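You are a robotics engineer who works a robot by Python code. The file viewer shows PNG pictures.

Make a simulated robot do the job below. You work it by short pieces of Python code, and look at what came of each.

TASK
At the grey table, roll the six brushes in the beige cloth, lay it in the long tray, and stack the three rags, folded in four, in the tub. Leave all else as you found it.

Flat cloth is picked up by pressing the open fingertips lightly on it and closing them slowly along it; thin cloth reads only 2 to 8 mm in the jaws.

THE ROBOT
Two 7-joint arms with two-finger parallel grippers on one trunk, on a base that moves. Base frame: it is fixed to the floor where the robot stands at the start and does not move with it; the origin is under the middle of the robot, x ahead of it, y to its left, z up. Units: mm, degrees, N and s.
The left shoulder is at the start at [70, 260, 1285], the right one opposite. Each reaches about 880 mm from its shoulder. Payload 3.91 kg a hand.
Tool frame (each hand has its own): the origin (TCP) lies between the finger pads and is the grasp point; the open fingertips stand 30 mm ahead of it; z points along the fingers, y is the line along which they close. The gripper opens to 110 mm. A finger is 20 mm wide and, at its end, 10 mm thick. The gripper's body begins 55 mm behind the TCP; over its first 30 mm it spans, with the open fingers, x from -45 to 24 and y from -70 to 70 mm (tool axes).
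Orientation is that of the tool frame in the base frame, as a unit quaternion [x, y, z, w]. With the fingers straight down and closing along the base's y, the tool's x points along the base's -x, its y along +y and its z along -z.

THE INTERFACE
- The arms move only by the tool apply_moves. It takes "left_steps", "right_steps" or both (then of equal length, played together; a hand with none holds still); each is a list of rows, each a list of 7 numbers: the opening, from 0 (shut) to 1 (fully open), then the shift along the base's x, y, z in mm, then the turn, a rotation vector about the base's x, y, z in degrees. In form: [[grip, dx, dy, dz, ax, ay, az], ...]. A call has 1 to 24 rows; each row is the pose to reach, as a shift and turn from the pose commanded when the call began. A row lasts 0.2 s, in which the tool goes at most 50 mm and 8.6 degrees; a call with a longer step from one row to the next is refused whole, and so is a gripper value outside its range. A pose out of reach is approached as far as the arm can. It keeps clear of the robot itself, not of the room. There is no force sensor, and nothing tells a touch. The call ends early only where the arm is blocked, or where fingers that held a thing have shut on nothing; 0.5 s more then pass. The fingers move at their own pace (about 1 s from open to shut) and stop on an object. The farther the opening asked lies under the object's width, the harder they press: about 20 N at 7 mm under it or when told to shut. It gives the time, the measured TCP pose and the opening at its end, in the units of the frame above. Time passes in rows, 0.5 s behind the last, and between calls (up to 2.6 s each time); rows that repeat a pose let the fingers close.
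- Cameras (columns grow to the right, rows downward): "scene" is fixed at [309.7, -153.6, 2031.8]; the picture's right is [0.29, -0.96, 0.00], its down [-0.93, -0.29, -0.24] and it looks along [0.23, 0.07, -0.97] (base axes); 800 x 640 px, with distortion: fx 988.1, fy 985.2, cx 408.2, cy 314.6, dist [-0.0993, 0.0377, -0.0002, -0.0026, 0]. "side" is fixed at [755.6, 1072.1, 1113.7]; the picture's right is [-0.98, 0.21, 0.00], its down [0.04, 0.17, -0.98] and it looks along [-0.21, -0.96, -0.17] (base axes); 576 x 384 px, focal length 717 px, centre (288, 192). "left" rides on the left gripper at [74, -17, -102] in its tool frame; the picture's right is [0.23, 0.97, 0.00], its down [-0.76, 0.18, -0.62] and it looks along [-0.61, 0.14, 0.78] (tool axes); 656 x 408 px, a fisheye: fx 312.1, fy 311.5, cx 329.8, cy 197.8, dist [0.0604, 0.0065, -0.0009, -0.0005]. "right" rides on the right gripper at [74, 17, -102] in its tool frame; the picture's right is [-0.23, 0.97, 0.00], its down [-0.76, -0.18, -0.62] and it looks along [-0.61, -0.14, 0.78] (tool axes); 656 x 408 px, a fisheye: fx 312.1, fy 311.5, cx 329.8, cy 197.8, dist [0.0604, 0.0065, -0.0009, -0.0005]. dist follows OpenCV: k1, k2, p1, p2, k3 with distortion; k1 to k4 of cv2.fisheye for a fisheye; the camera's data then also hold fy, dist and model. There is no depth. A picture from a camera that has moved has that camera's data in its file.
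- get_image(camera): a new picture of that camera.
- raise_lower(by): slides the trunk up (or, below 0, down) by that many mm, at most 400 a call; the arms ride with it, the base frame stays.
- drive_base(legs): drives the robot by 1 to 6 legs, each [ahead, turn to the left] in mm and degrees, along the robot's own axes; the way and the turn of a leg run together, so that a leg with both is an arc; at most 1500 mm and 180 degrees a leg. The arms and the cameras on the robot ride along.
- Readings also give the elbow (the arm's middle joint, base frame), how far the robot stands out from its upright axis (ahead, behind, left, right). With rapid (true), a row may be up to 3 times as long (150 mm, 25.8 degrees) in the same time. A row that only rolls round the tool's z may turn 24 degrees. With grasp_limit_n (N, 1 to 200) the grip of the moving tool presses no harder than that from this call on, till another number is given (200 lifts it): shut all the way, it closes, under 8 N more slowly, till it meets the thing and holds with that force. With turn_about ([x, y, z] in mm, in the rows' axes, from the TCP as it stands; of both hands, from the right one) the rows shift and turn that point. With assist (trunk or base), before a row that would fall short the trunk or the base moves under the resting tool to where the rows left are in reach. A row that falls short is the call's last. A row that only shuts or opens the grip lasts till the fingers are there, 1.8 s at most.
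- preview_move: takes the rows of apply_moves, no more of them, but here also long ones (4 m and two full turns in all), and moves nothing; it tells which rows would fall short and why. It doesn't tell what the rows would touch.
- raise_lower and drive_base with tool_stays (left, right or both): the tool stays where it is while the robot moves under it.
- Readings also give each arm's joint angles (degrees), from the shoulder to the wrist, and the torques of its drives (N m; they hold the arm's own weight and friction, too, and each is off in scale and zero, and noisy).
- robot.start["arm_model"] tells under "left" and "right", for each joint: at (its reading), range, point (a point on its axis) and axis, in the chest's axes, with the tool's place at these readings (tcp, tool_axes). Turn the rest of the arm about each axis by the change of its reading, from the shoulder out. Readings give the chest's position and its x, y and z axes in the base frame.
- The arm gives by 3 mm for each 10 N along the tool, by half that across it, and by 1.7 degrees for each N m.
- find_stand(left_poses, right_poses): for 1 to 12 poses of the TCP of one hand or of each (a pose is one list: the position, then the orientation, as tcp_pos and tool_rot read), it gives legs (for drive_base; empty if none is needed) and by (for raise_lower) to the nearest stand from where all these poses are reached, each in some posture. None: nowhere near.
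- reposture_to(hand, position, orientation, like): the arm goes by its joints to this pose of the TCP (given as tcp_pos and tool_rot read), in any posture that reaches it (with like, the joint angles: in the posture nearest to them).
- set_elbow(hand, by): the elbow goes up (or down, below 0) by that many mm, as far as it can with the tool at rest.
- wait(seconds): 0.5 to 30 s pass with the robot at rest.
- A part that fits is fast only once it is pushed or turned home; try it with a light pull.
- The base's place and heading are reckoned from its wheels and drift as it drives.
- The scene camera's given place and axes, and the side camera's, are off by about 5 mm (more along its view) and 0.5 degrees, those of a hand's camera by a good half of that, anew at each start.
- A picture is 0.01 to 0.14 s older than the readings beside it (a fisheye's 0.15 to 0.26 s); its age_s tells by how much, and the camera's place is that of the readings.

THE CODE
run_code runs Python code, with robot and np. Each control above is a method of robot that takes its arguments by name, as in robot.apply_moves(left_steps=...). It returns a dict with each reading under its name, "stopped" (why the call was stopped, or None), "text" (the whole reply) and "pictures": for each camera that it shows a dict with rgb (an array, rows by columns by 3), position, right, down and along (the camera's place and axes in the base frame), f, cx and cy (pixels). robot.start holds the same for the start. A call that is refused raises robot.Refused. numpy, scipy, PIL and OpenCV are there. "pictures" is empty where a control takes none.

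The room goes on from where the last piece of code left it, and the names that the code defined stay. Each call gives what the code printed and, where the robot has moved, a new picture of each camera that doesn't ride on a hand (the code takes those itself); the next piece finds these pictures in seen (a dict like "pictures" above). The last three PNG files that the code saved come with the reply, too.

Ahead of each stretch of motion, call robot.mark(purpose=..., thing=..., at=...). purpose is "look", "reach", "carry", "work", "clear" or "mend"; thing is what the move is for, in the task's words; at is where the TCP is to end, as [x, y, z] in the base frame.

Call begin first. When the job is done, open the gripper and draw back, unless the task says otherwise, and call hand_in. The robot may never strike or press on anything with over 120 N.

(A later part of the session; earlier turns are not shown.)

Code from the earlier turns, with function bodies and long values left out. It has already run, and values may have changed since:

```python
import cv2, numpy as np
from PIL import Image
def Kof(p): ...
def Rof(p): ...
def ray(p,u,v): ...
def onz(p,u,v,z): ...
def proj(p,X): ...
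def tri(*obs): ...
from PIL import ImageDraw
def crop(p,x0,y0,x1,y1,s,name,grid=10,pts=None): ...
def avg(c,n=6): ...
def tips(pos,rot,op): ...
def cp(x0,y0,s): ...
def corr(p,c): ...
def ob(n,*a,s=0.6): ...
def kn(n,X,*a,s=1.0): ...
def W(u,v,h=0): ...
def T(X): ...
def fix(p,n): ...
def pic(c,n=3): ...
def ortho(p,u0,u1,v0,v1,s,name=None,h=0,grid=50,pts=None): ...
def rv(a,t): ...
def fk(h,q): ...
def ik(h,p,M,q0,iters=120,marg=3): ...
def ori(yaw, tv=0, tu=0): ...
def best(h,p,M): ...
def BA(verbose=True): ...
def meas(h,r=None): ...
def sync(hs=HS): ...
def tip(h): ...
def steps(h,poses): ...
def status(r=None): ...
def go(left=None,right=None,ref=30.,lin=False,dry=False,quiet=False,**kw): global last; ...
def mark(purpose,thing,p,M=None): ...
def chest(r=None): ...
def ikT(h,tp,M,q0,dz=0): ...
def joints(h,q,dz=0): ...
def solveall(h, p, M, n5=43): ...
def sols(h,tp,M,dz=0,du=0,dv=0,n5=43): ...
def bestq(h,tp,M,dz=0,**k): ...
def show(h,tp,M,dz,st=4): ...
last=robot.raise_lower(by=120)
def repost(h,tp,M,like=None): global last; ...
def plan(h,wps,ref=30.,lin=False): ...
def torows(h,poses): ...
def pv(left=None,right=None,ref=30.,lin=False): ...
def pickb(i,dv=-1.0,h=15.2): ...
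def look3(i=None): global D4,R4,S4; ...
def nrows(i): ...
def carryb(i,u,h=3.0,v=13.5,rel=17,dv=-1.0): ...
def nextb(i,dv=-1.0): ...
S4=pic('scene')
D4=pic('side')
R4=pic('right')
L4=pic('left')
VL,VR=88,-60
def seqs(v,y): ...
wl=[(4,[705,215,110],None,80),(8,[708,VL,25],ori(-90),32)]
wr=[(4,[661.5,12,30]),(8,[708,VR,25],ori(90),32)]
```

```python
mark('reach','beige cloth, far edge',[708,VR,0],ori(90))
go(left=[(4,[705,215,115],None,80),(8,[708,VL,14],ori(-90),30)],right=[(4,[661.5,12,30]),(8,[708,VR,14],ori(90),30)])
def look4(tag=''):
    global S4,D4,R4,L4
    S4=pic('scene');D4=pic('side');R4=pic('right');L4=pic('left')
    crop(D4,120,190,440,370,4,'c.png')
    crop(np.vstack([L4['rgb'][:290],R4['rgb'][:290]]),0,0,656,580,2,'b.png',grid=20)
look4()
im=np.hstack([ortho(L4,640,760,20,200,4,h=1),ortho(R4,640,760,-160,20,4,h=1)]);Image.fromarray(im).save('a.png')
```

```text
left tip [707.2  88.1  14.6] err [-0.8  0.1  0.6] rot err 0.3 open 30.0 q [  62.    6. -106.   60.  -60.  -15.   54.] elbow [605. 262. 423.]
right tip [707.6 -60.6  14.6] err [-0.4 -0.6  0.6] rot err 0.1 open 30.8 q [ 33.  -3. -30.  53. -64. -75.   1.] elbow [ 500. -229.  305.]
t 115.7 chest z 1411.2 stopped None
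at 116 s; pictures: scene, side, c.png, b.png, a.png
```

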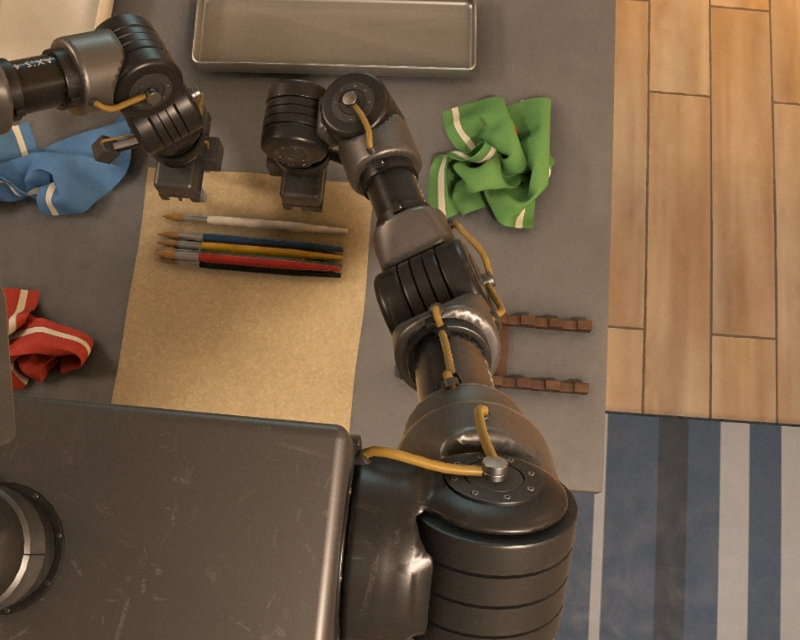

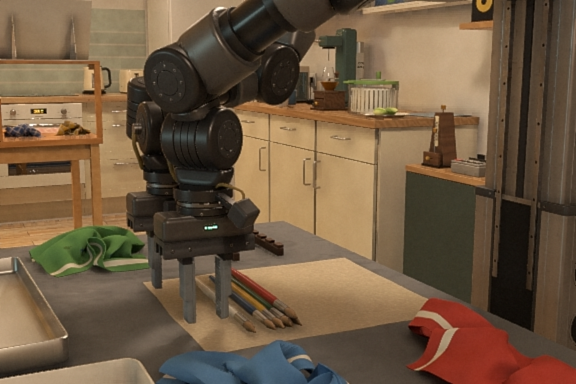

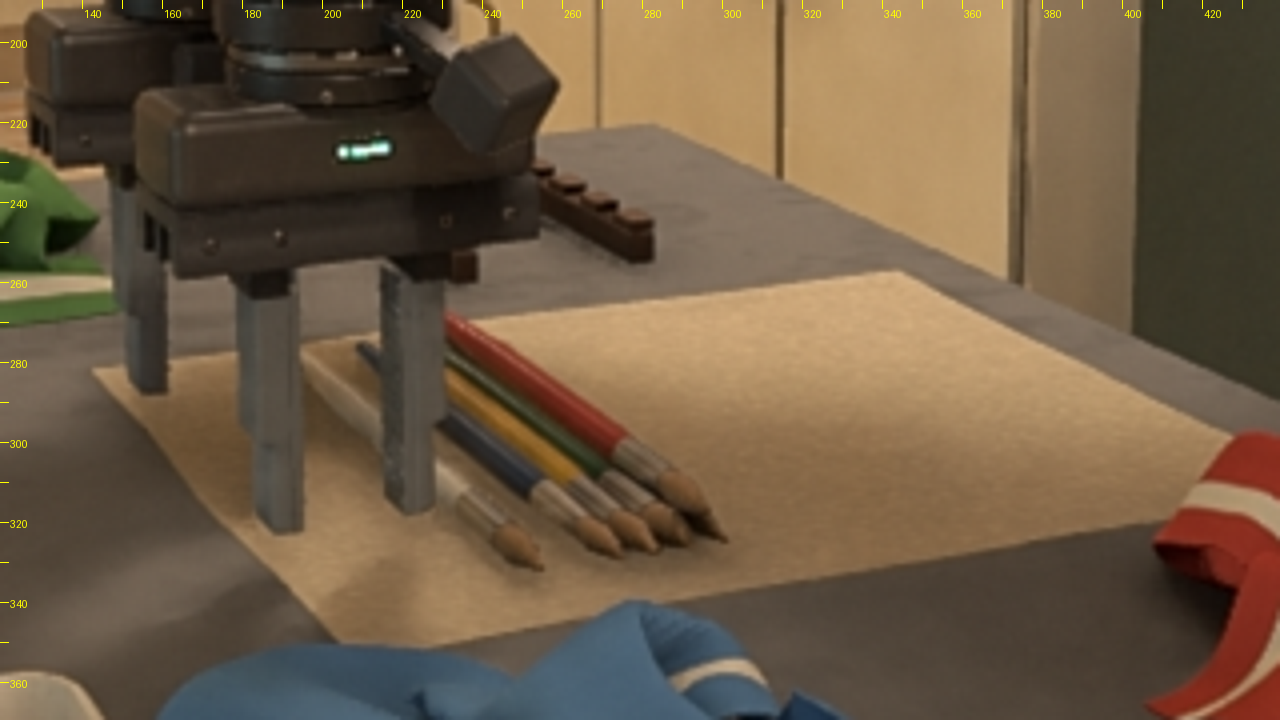

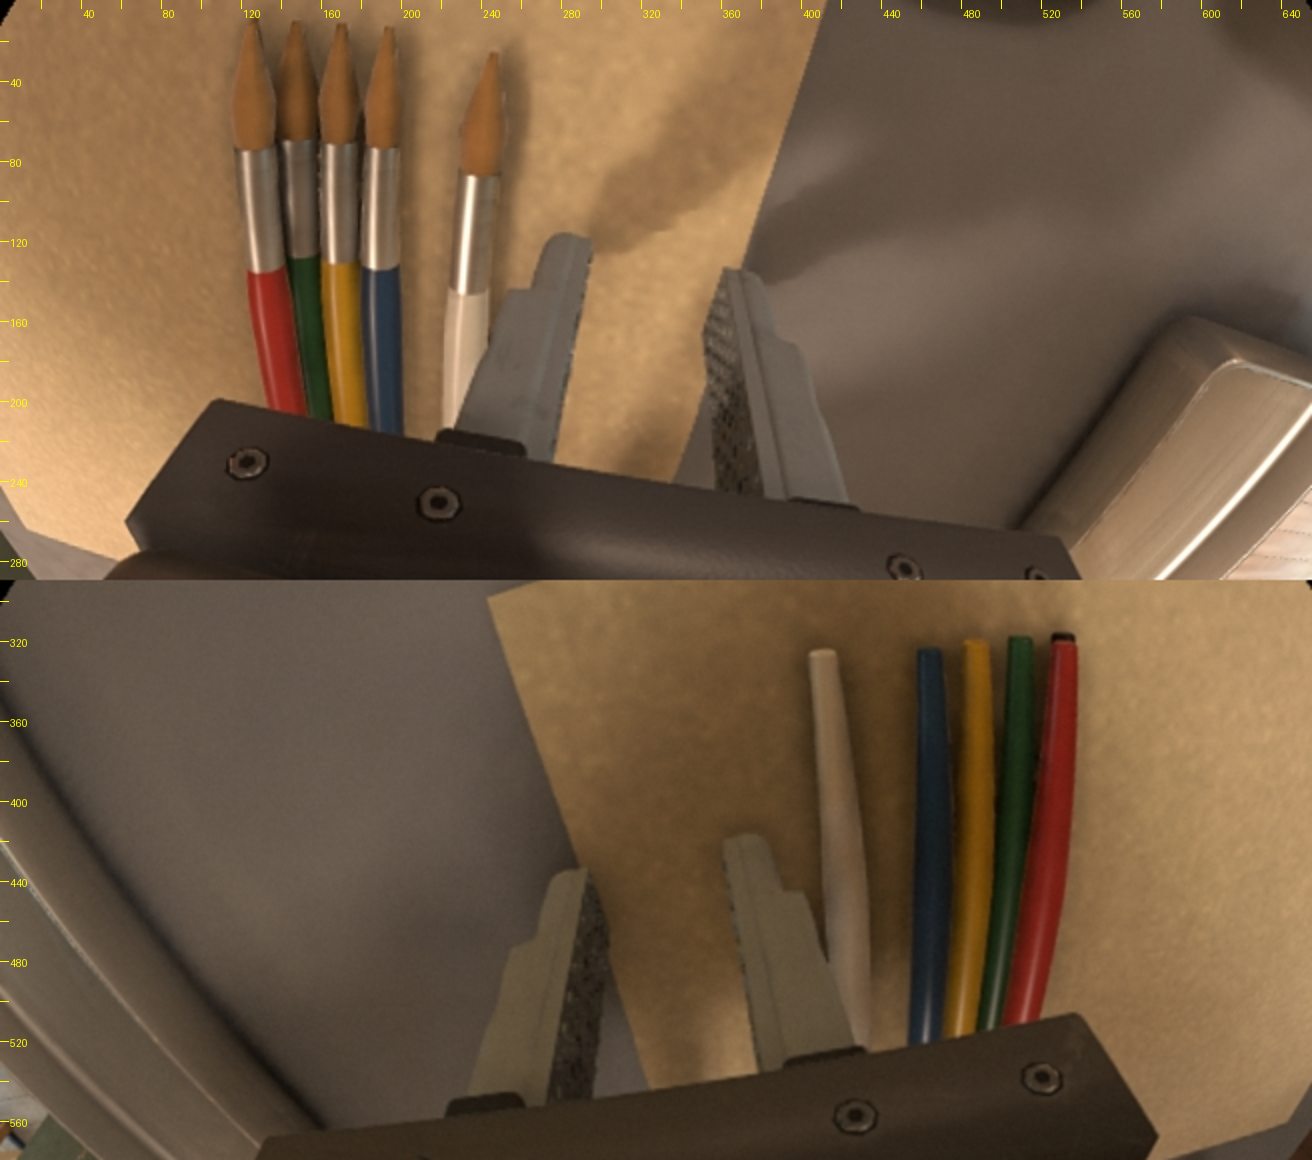

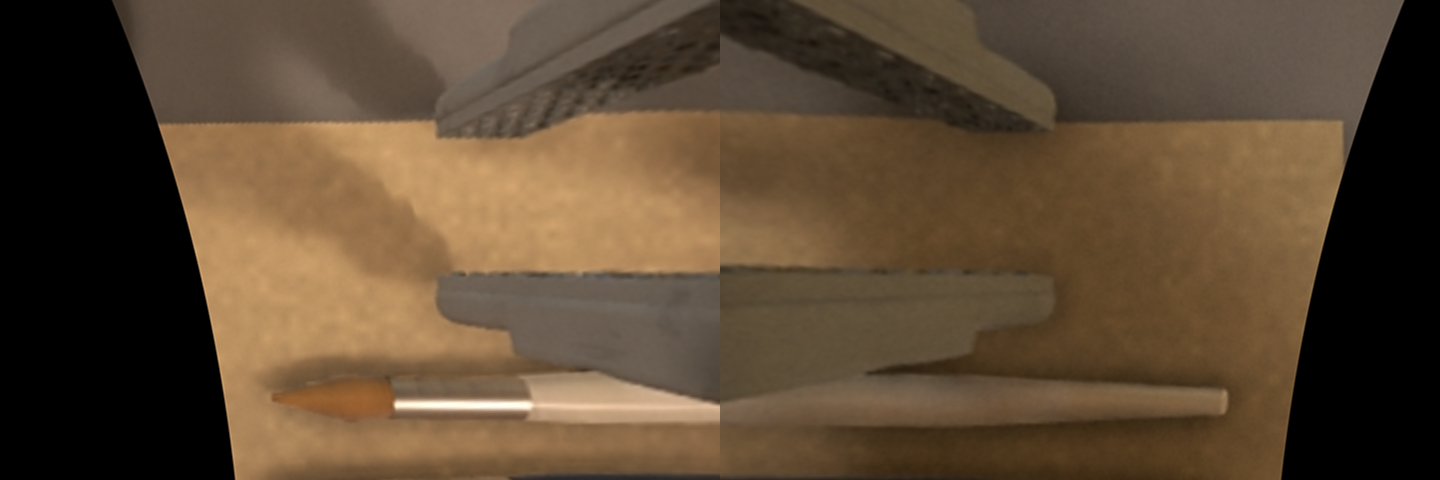

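```python
go(left=[(3,[708,VL,-0.8]),(1,)],right=[(3,[708,VR,-0.8]),(1,)],grasp_limit_n=200)
print(last['left_joint torques'],last['right_joint torques'])
```

```text
left tip [707.6  87.6   1.1] err [-0.4 -0.4  1.9] rot err 0.3 open 30.0 q [  61.    5. -106.   56.  -59.  -14.   52.] elbow [600. 255. 415.]
right tip [707.6 -60.1   1.2] err [-0.4 -0.1  2. ] rot err 0.2 open 28.1 q [ 34.  -3. -34.  50. -59. -71.  -2.] elbow [ 502. -230.  306.]
t 116.9 chest z 1411.3 stopped None
[19.48, -3.21, 4.94, 2.01, 0.03, 0.05, -0.09] [24.71, -3.8, 1.01, 4.18, 0.27, 0.13, 0.07]
at 117 s; pictures: scene, side
```

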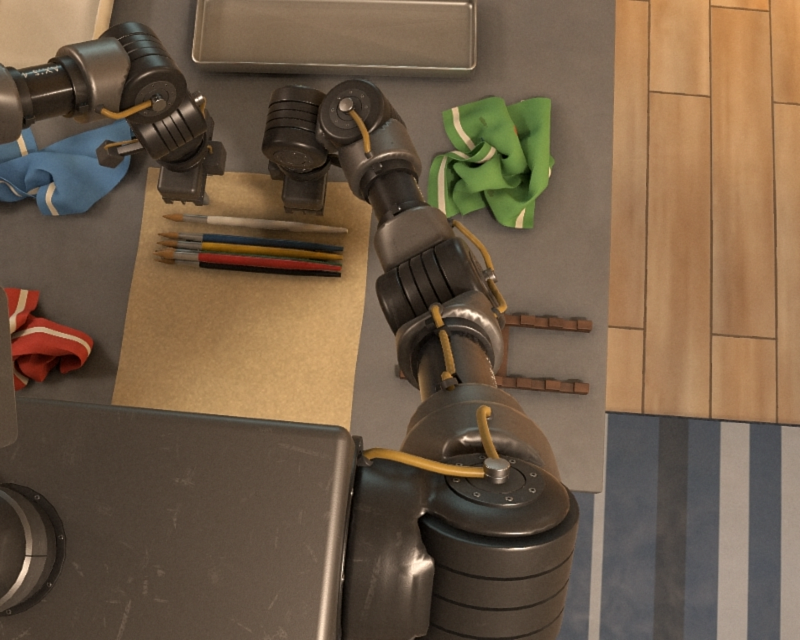

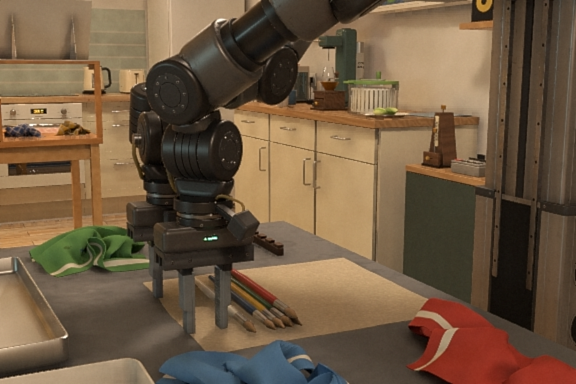

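```python
mark('work','beige cloth, folded over the brushes',[696,VR,0],ori(90))
go(left=[(7,[696,VL,-0.6],None,0),(2,)],right=[(7,[696,VR,-0.6],None,0),(2,)],lin=True)
look4()
```

```text
left tip [696.4  88.    1.3] err [0.4 0.  1.9] rot err 0.2 open 2.0 q [  62.    6. -108.   60.  -58.  -15.   55.] elbow [601. 262. 417.]
right tip [695.6 -59.9   1.2] err [-0.4  0.1  1.8] rot err 0.3 open 2.3 q [ 32.  -2. -33.  53. -62. -73.  -0.] elbow [ 492. -232.  299.]
t 118.8 chest z 1412.0 stopped None
at 119 s; pictures: scene, side, c.png, b.png
```

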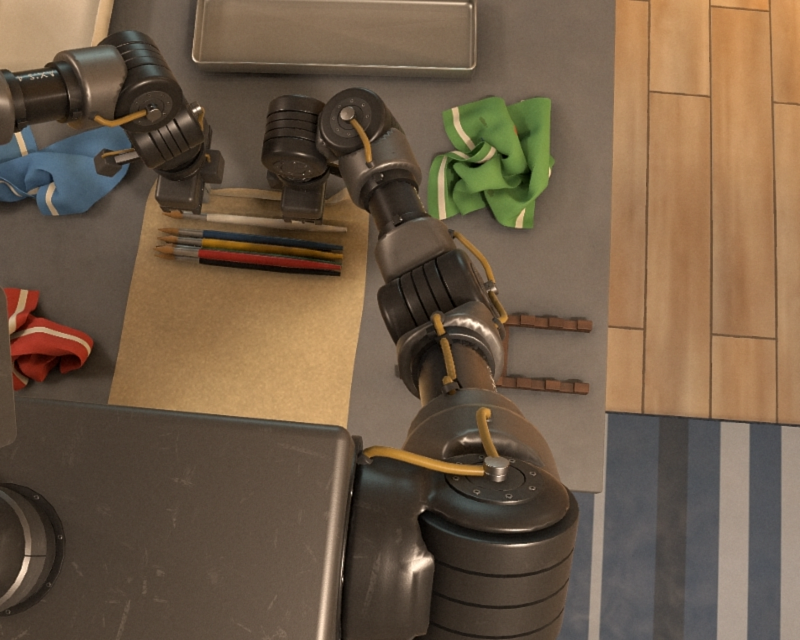

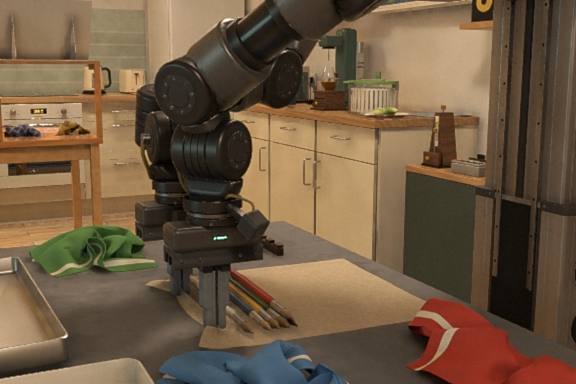

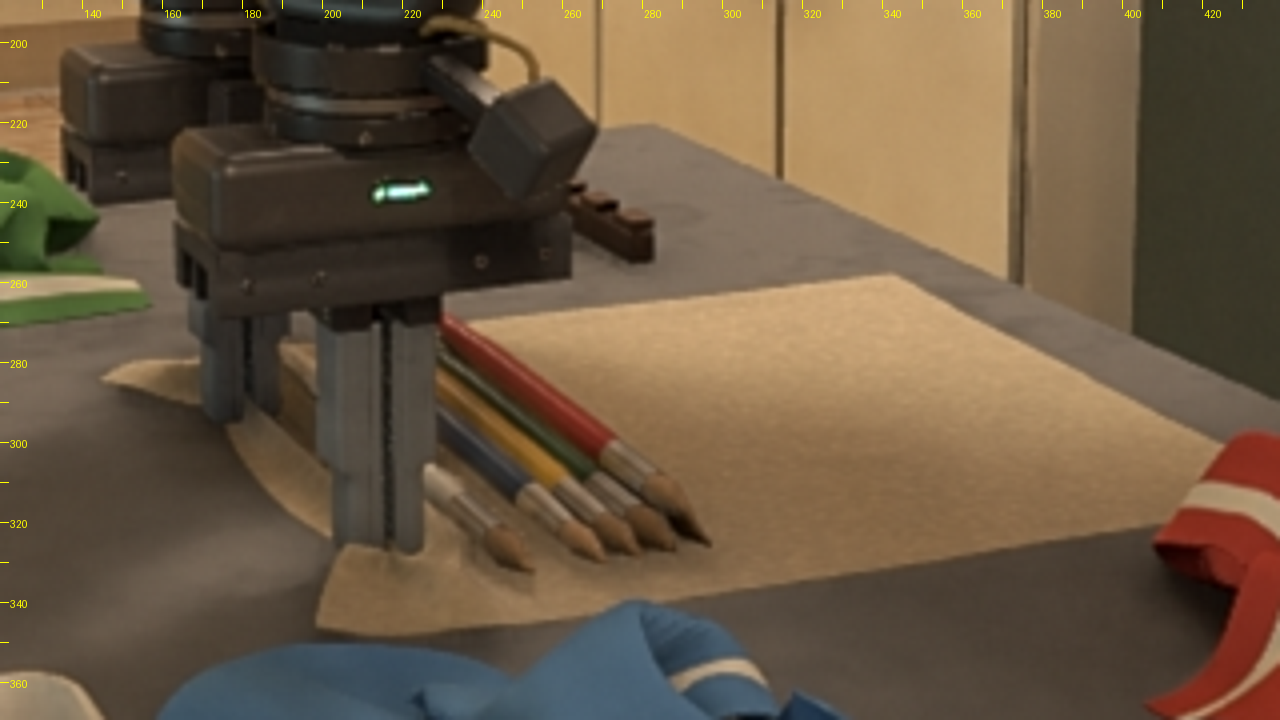

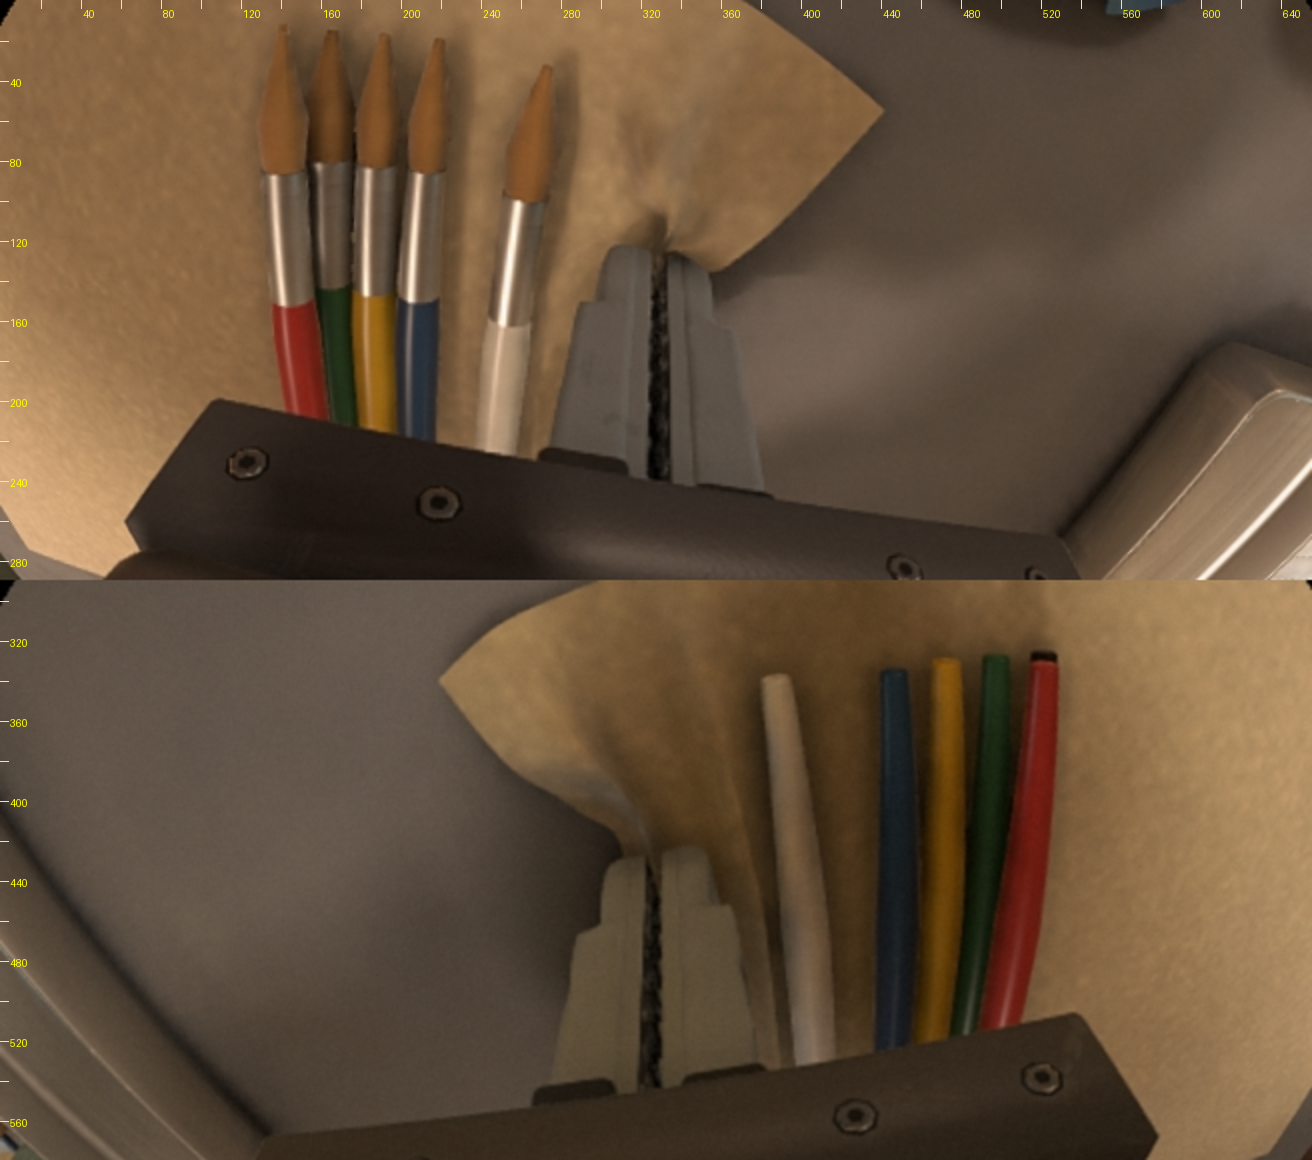

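```python
def both(wps,vl=None,vr=None,**kw):
    # wps: (rows,u,h,tilt,opening)
    vl=VL if vl is None else vl; vr=VR if vr is None else vr
    f=lambda v,y:[(w[0],[w[1],v,w[2]],ori(y,w[3]) if len(w)>3 and w[3] is not None else None,w[4] if len(w)>4 else None) if len(w)>1 else w for w in wps]
    return go(left=f(vl,-90),right=f(vr,90),**kw)
mark('work','beige cloth, folded over the brushes',[585,VR,28],ori(90))
both([(4,690,18),(4,674,33),(5,645,38)])
look4()
```

```text
left tip [644.8  88.4  38.2] err [-0.2  0.4  0.2] rot err 0.3 open 2.0 q [  63.   11. -105.   81.  -65.  -23.   68.] elbow [603. 300. 425.]
right tip [644.6 -60.1  38.2] err [-0.4 -0.1  0.2] rot err 0.3 open 2.0 q [ 12.  -8. -19.  83. -30. -98. -40.] elbow [ 375. -200.  246.]
t 122.8 chest z 1411.2 stopped None
at 123 s; pictures: scene, side, c.png, b.png
```

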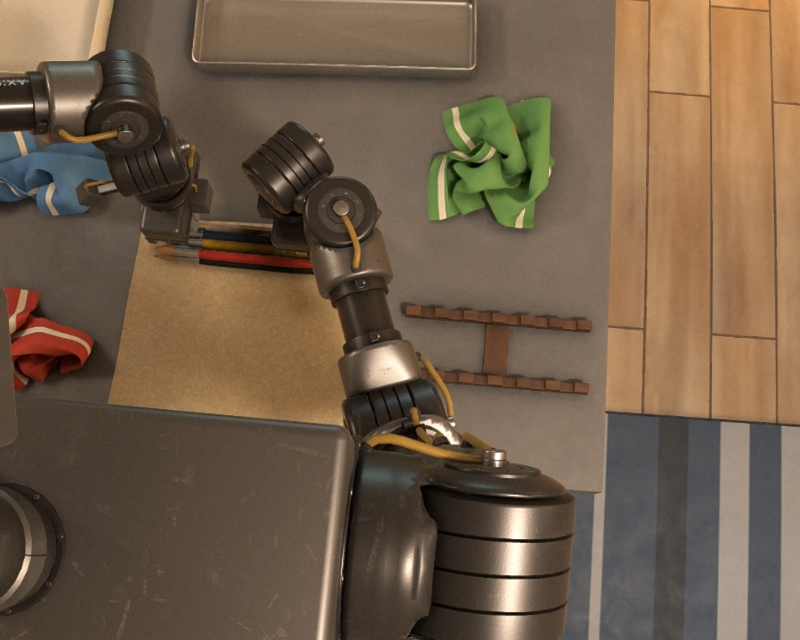

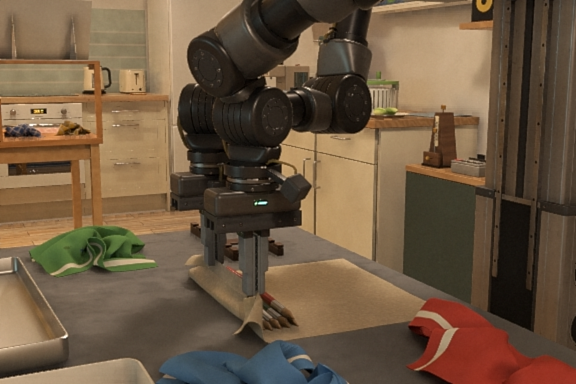

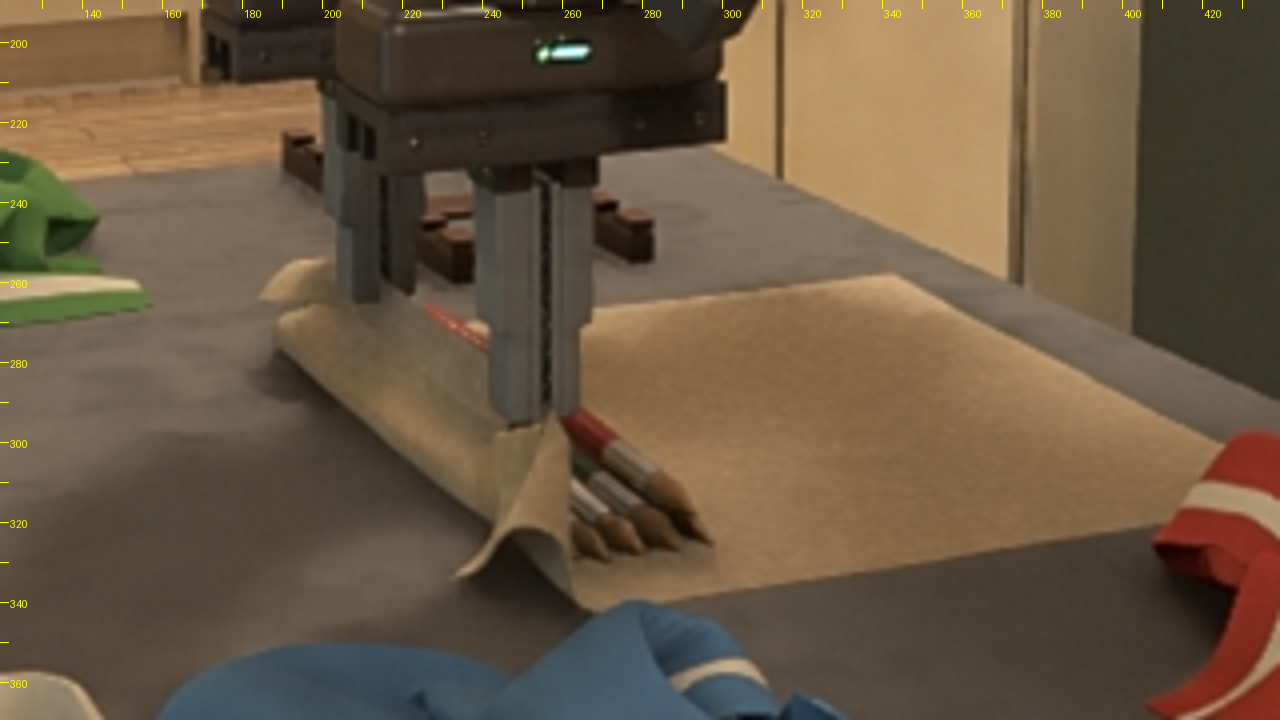

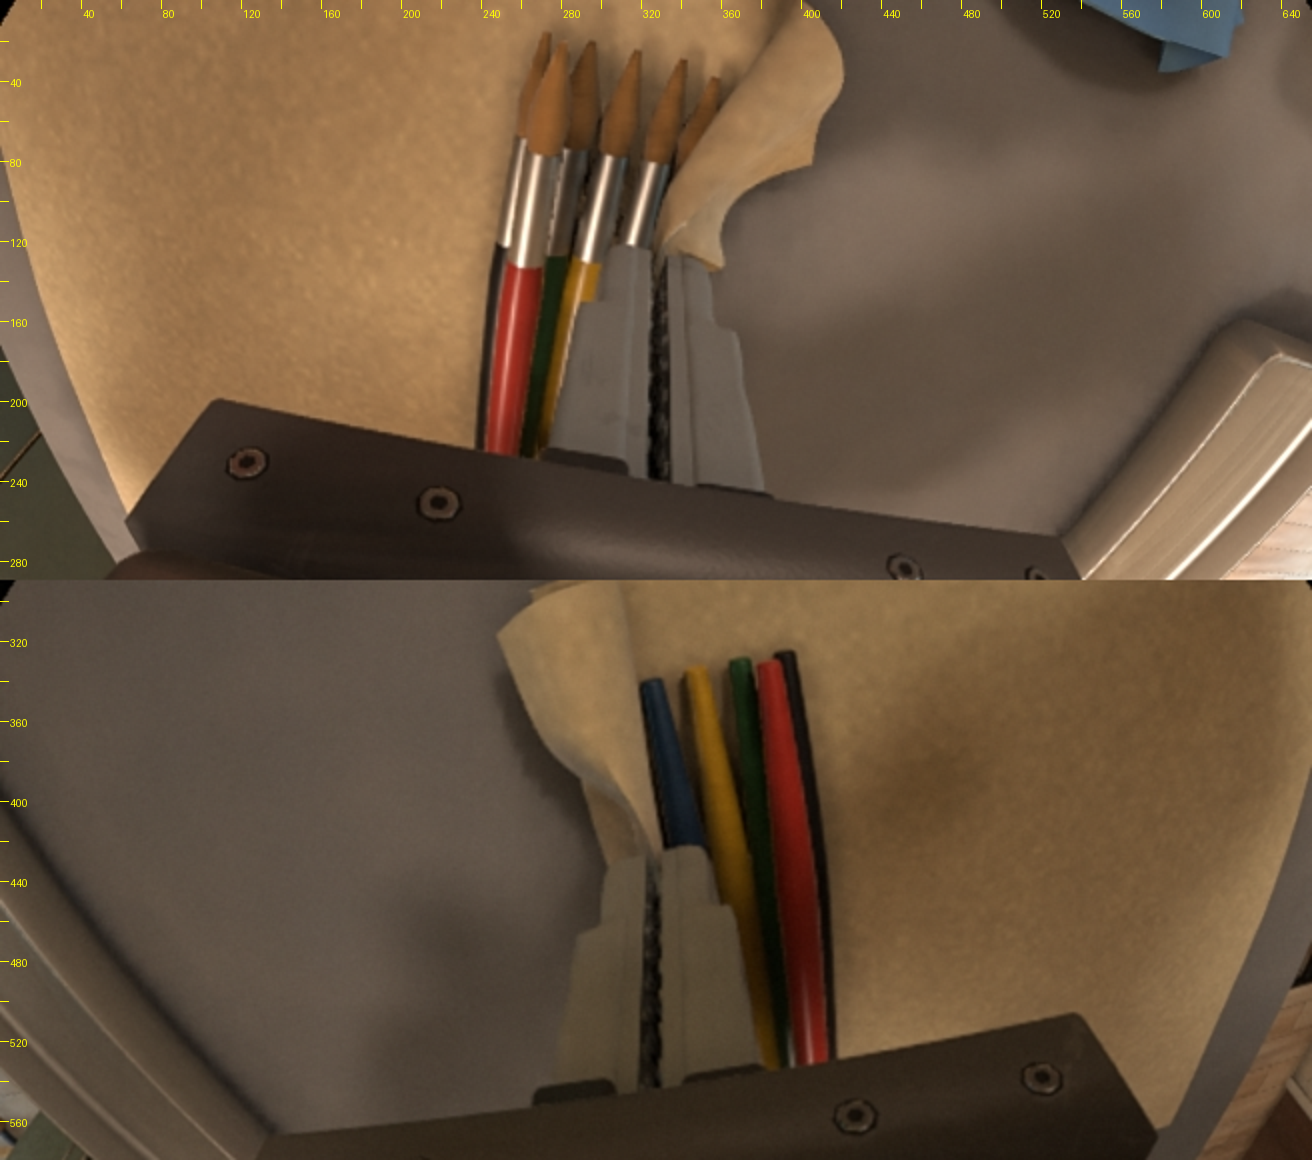

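```python
both([(5,615,36),(6,580,32),(1,)])
look4()
```

```text
left tip [580.1  87.9  31.9] err [ 0.1 -0.1 -0.1] rot err 0.3 open 2.0 q [  60.   13. -107.   92.  -67.  -30.   78.] elbow [592. 309. 408.]
right tip [579.9 -60.4  31.6] err [-0.1 -0.4 -0.4] rot err 0.2 open 2.3 q [  3.  -6. -22.  93. -31. -99. -37.] elbow [ 318. -211.  232.]
t 125.6 chest z 1410.6 stopped None
at 126 s; pictures: scene, side, c.png, b.png
```

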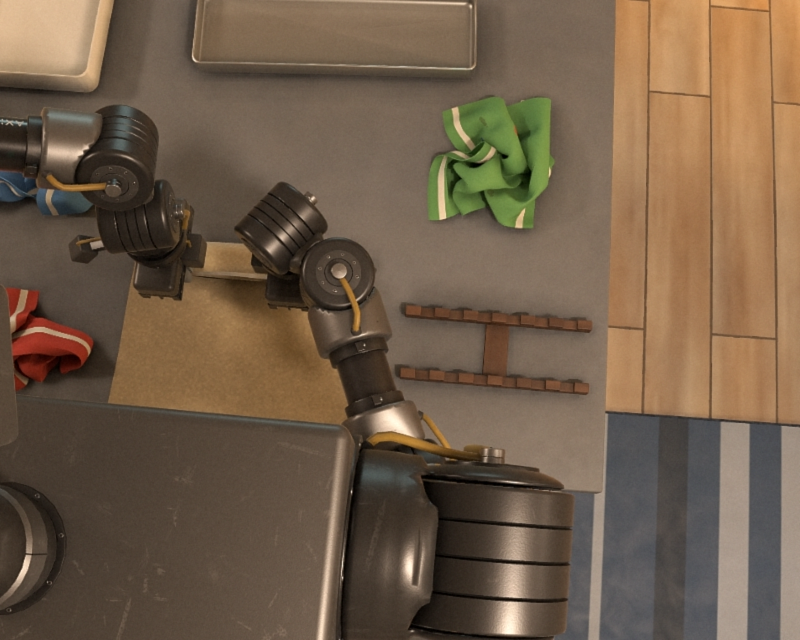

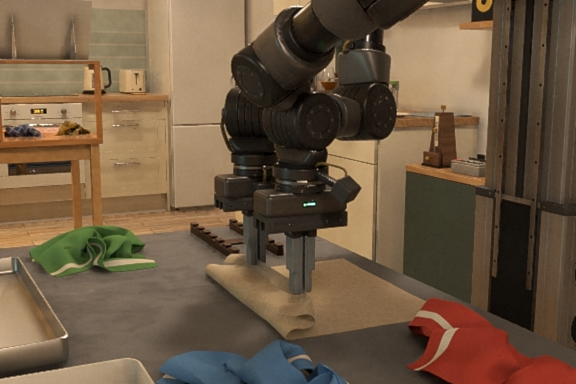

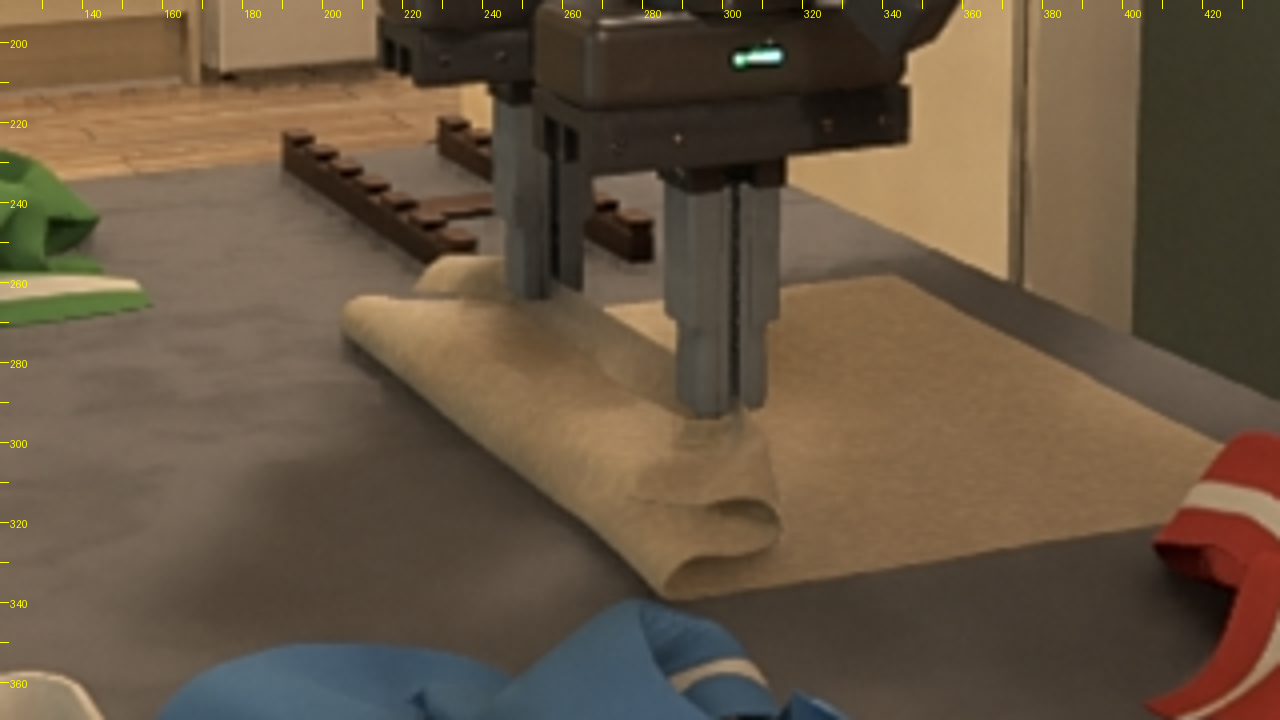

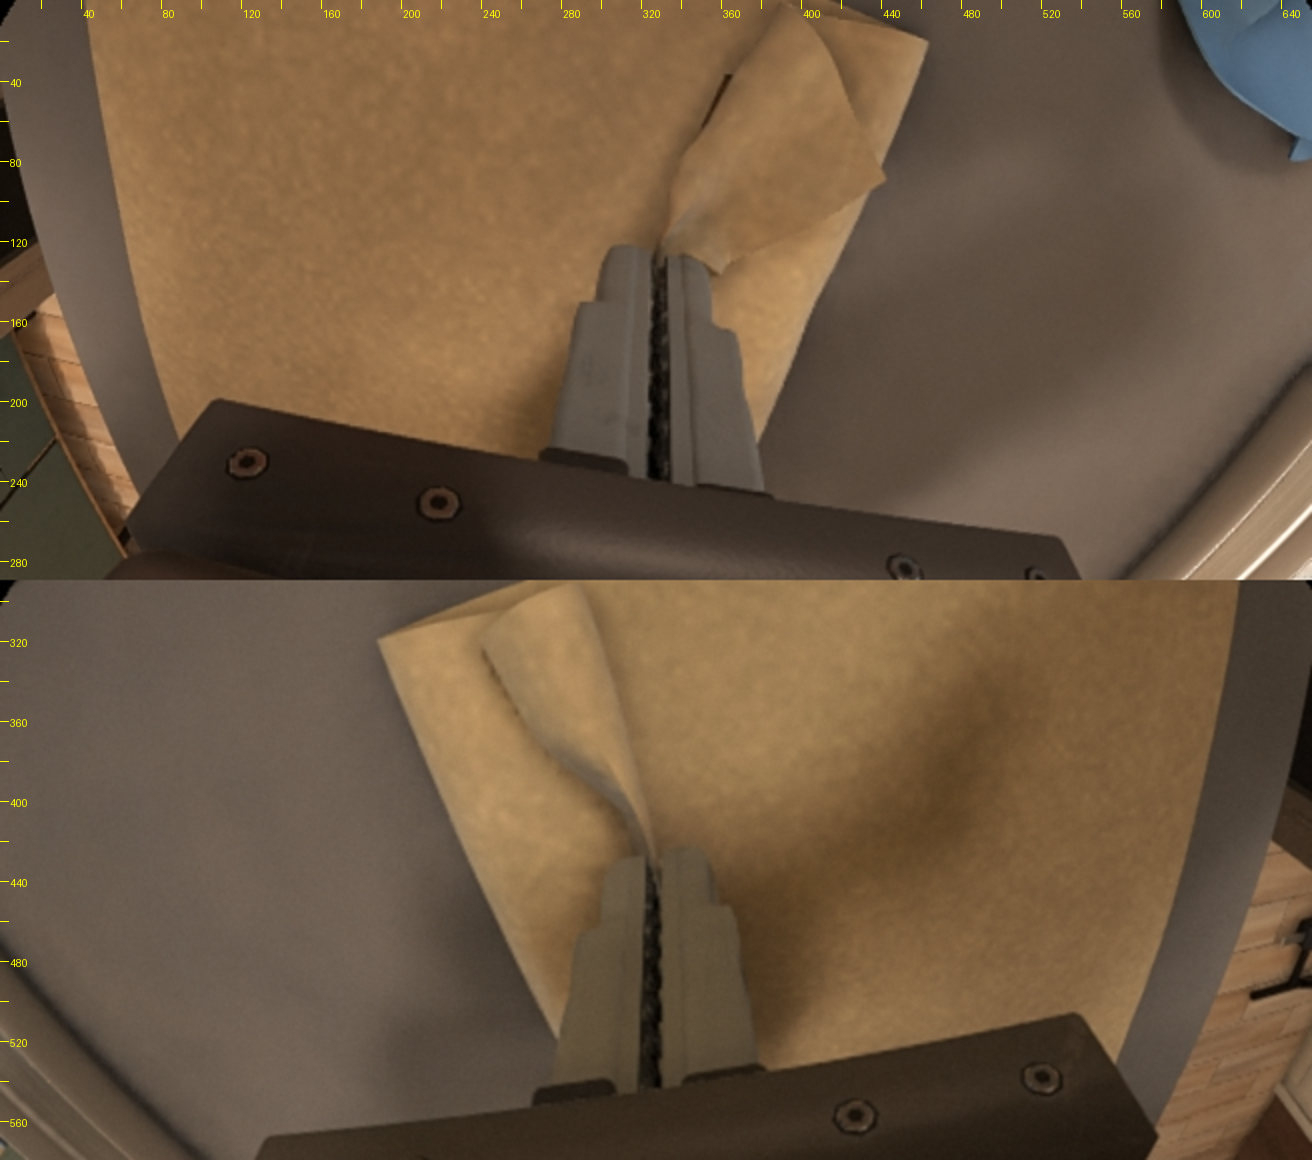

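```python
look4()
im=np.hstack([ortho(L4,540,680,20,200,4,h=12),ortho(R4,540,680,-160,20,4,h=12)])
im2=ortho(S4,540,680,-160,200,4,h=12)
im=Image.fromarray(np.vstack([im,im2]));d=ImageDraw.Draw(im,'RGBA')
for k in(0,560):
    for u in range(560,680,20): d.line([(0,k+(680-u)*4),(1440,k+(680-u)*4)],fill=(255,255,255,50));d.text((2,k+(680-u)*4),str(u),fill=(255,255,0))
im.save('a.png')
crop(D4,190,240,340,350,9,'c.png',pts=proj(D4,[W(u,165,h) for u in(580,600,620,640) for h in(0,20)]))
```

```text
at 126 s; pictures: b.png, a.png, c.png
```

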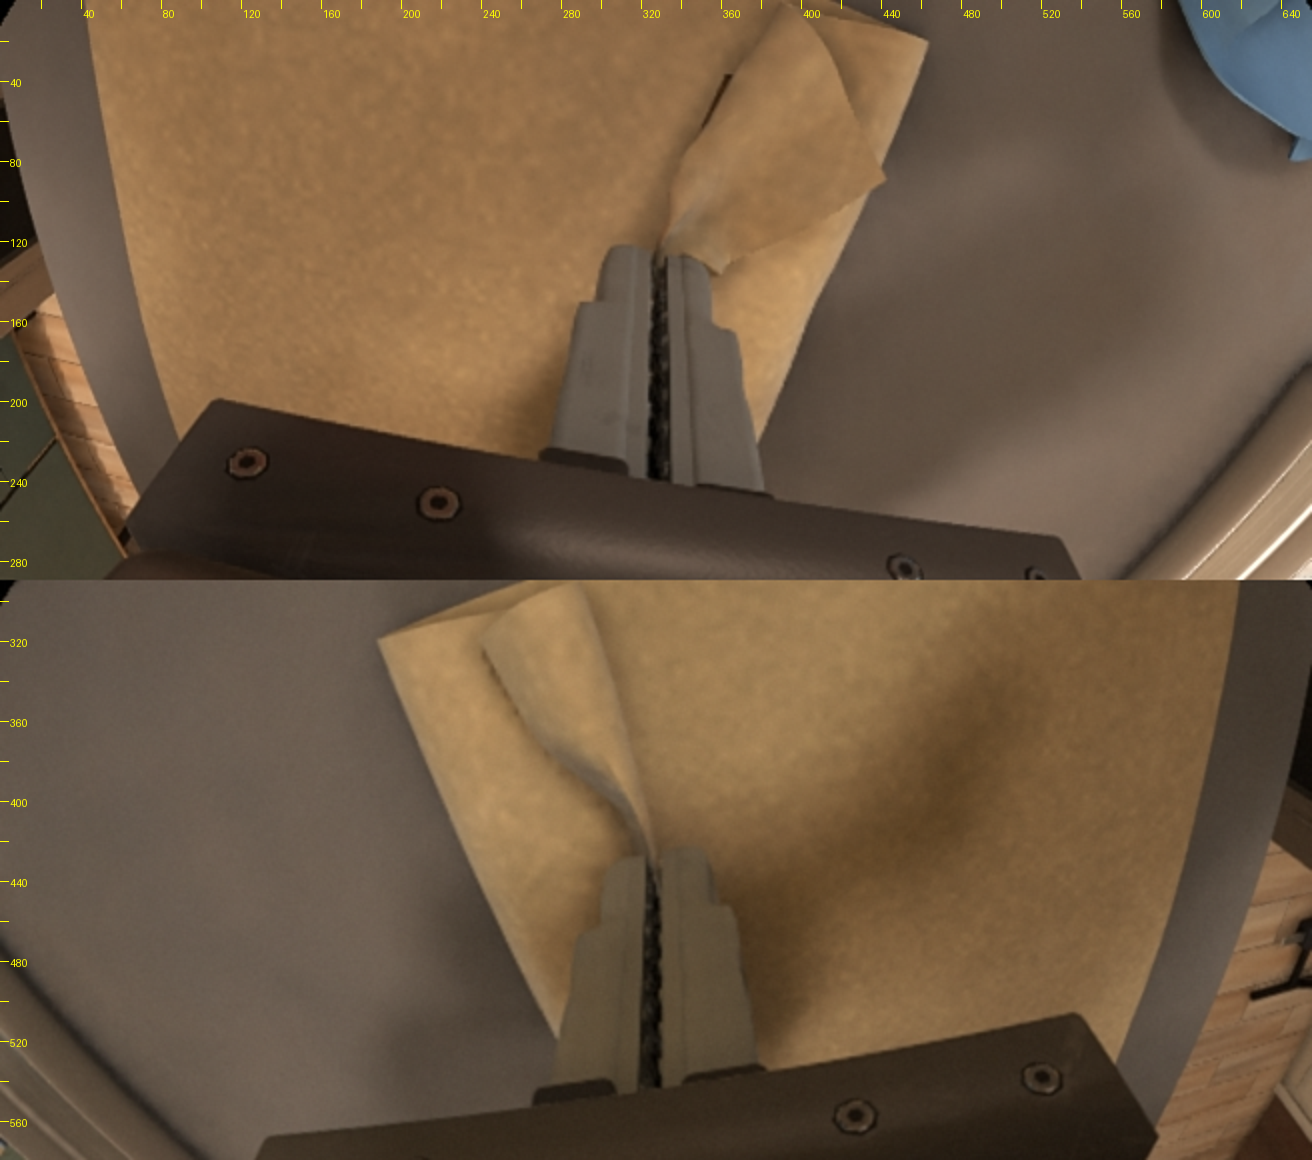

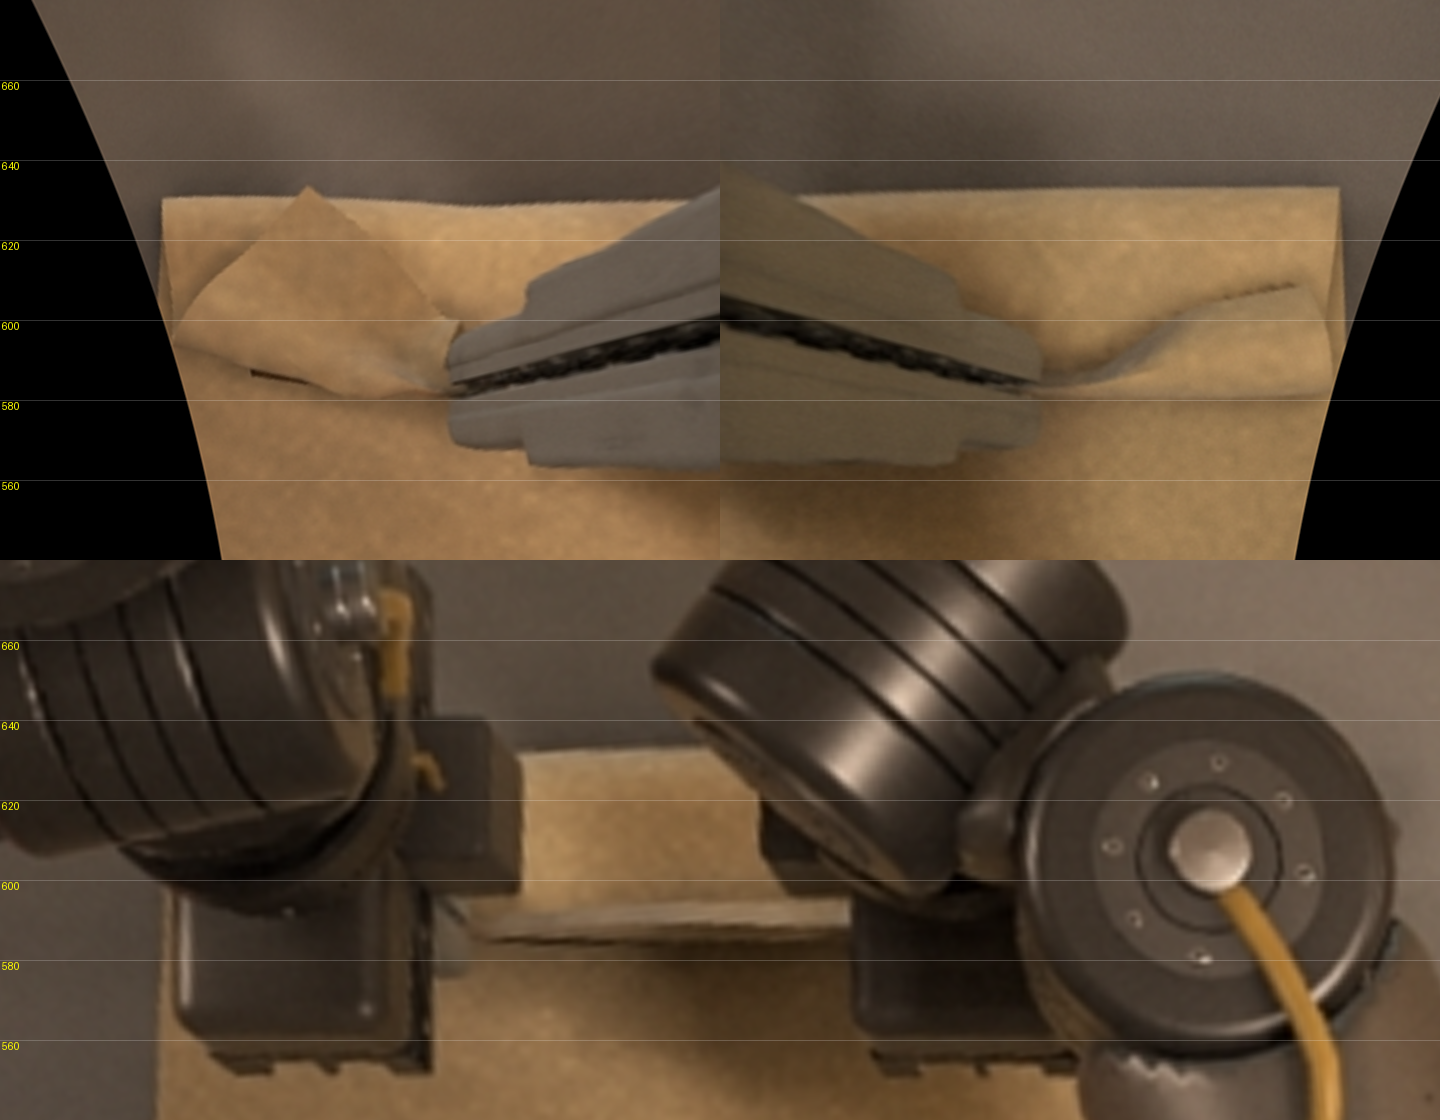

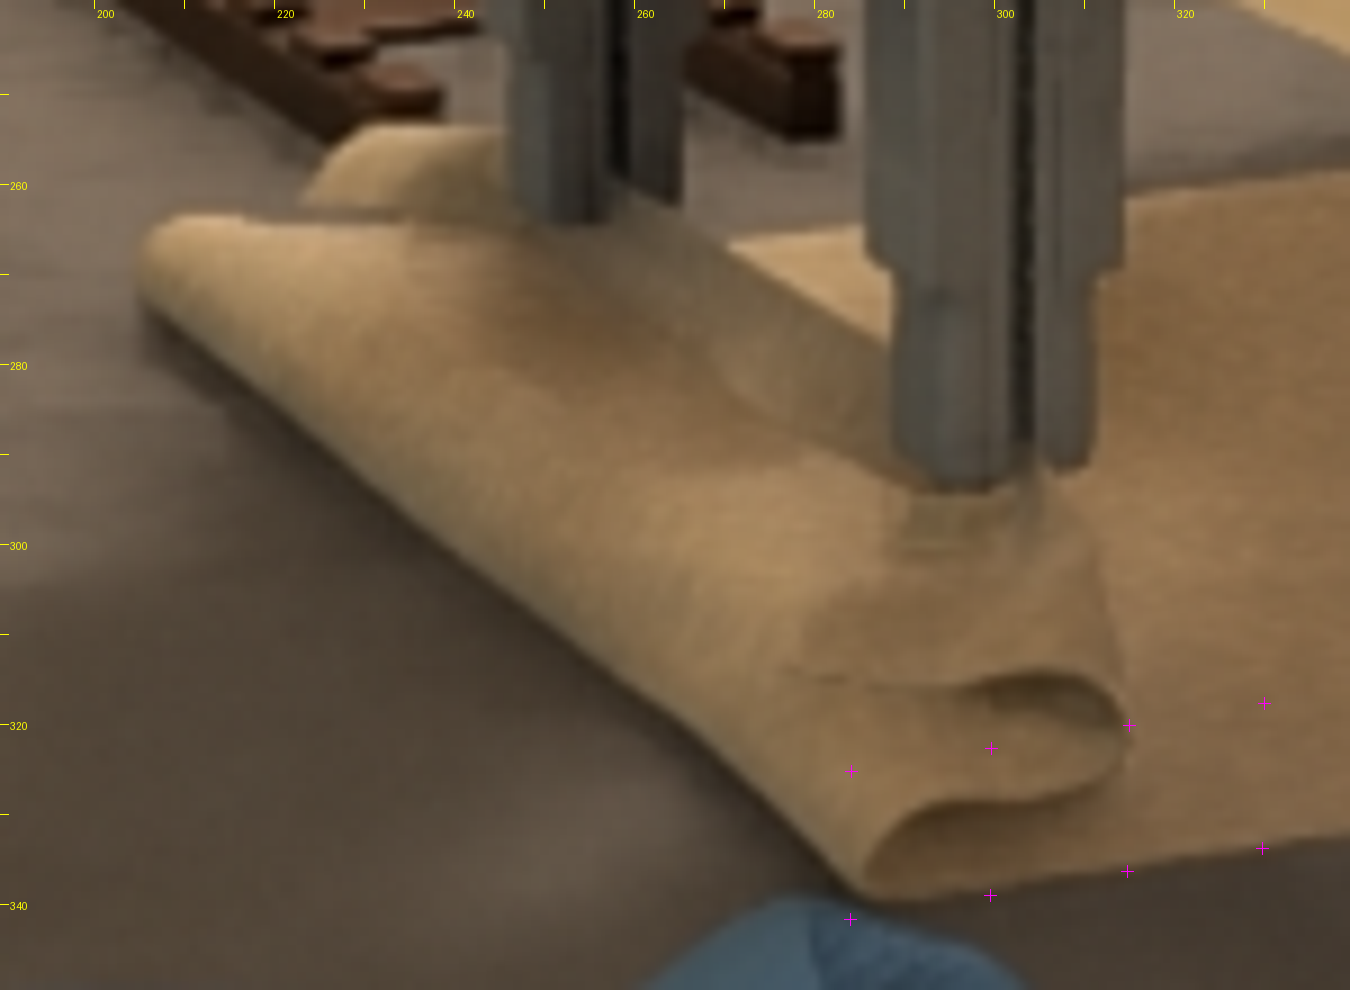

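```python
both([(5,560,23),(1,)],quiet=True)
look4();Lp,Rp=L4,R4
both([(3,548,22,None,26),(3,540,26,None,36),(1,)],lin=True)
look4()
im=np.vstack([np.hstack([ortho(a,520,660,20,200,4,h=12),ortho(b,520,660,-160,20,4,h=12)]) for a,b in((Lp,Rp),(L4,R4))])
im=Image.fromarray(im);d=ImageDraw.Draw(im,'RGBA')
for k in(0,560):
    for u in range(540,660,20): d.line([(0,k+(660-u)*4),(1440,k+(660-u)*4)],fill=(255,255,255,50));d.text((2,k+(660-u)*4),str(u),fill=(255,255,0))
im.save('a.png')
```

```text
left tip [539.8  87.9  25.9] err [-0.2 -0.1 -0.1] rot err 0.3 open 35.5 q [  57.   13. -108.   97.  -68.  -35.   83.] elbow [581. 312. 393.]
right tip [539.9 -60.7  26.2] err [-0.1 -0.7  0.2] rot err 0.2 open 36.3 q [ -2.  -4. -27.  98. -26. -99. -38.] elbow [ 285. -229.  228.]
t 129.2 chest z 1411.2 stopped None
at 129 s; pictures: scene, side, c.png, b.png, a.png
```

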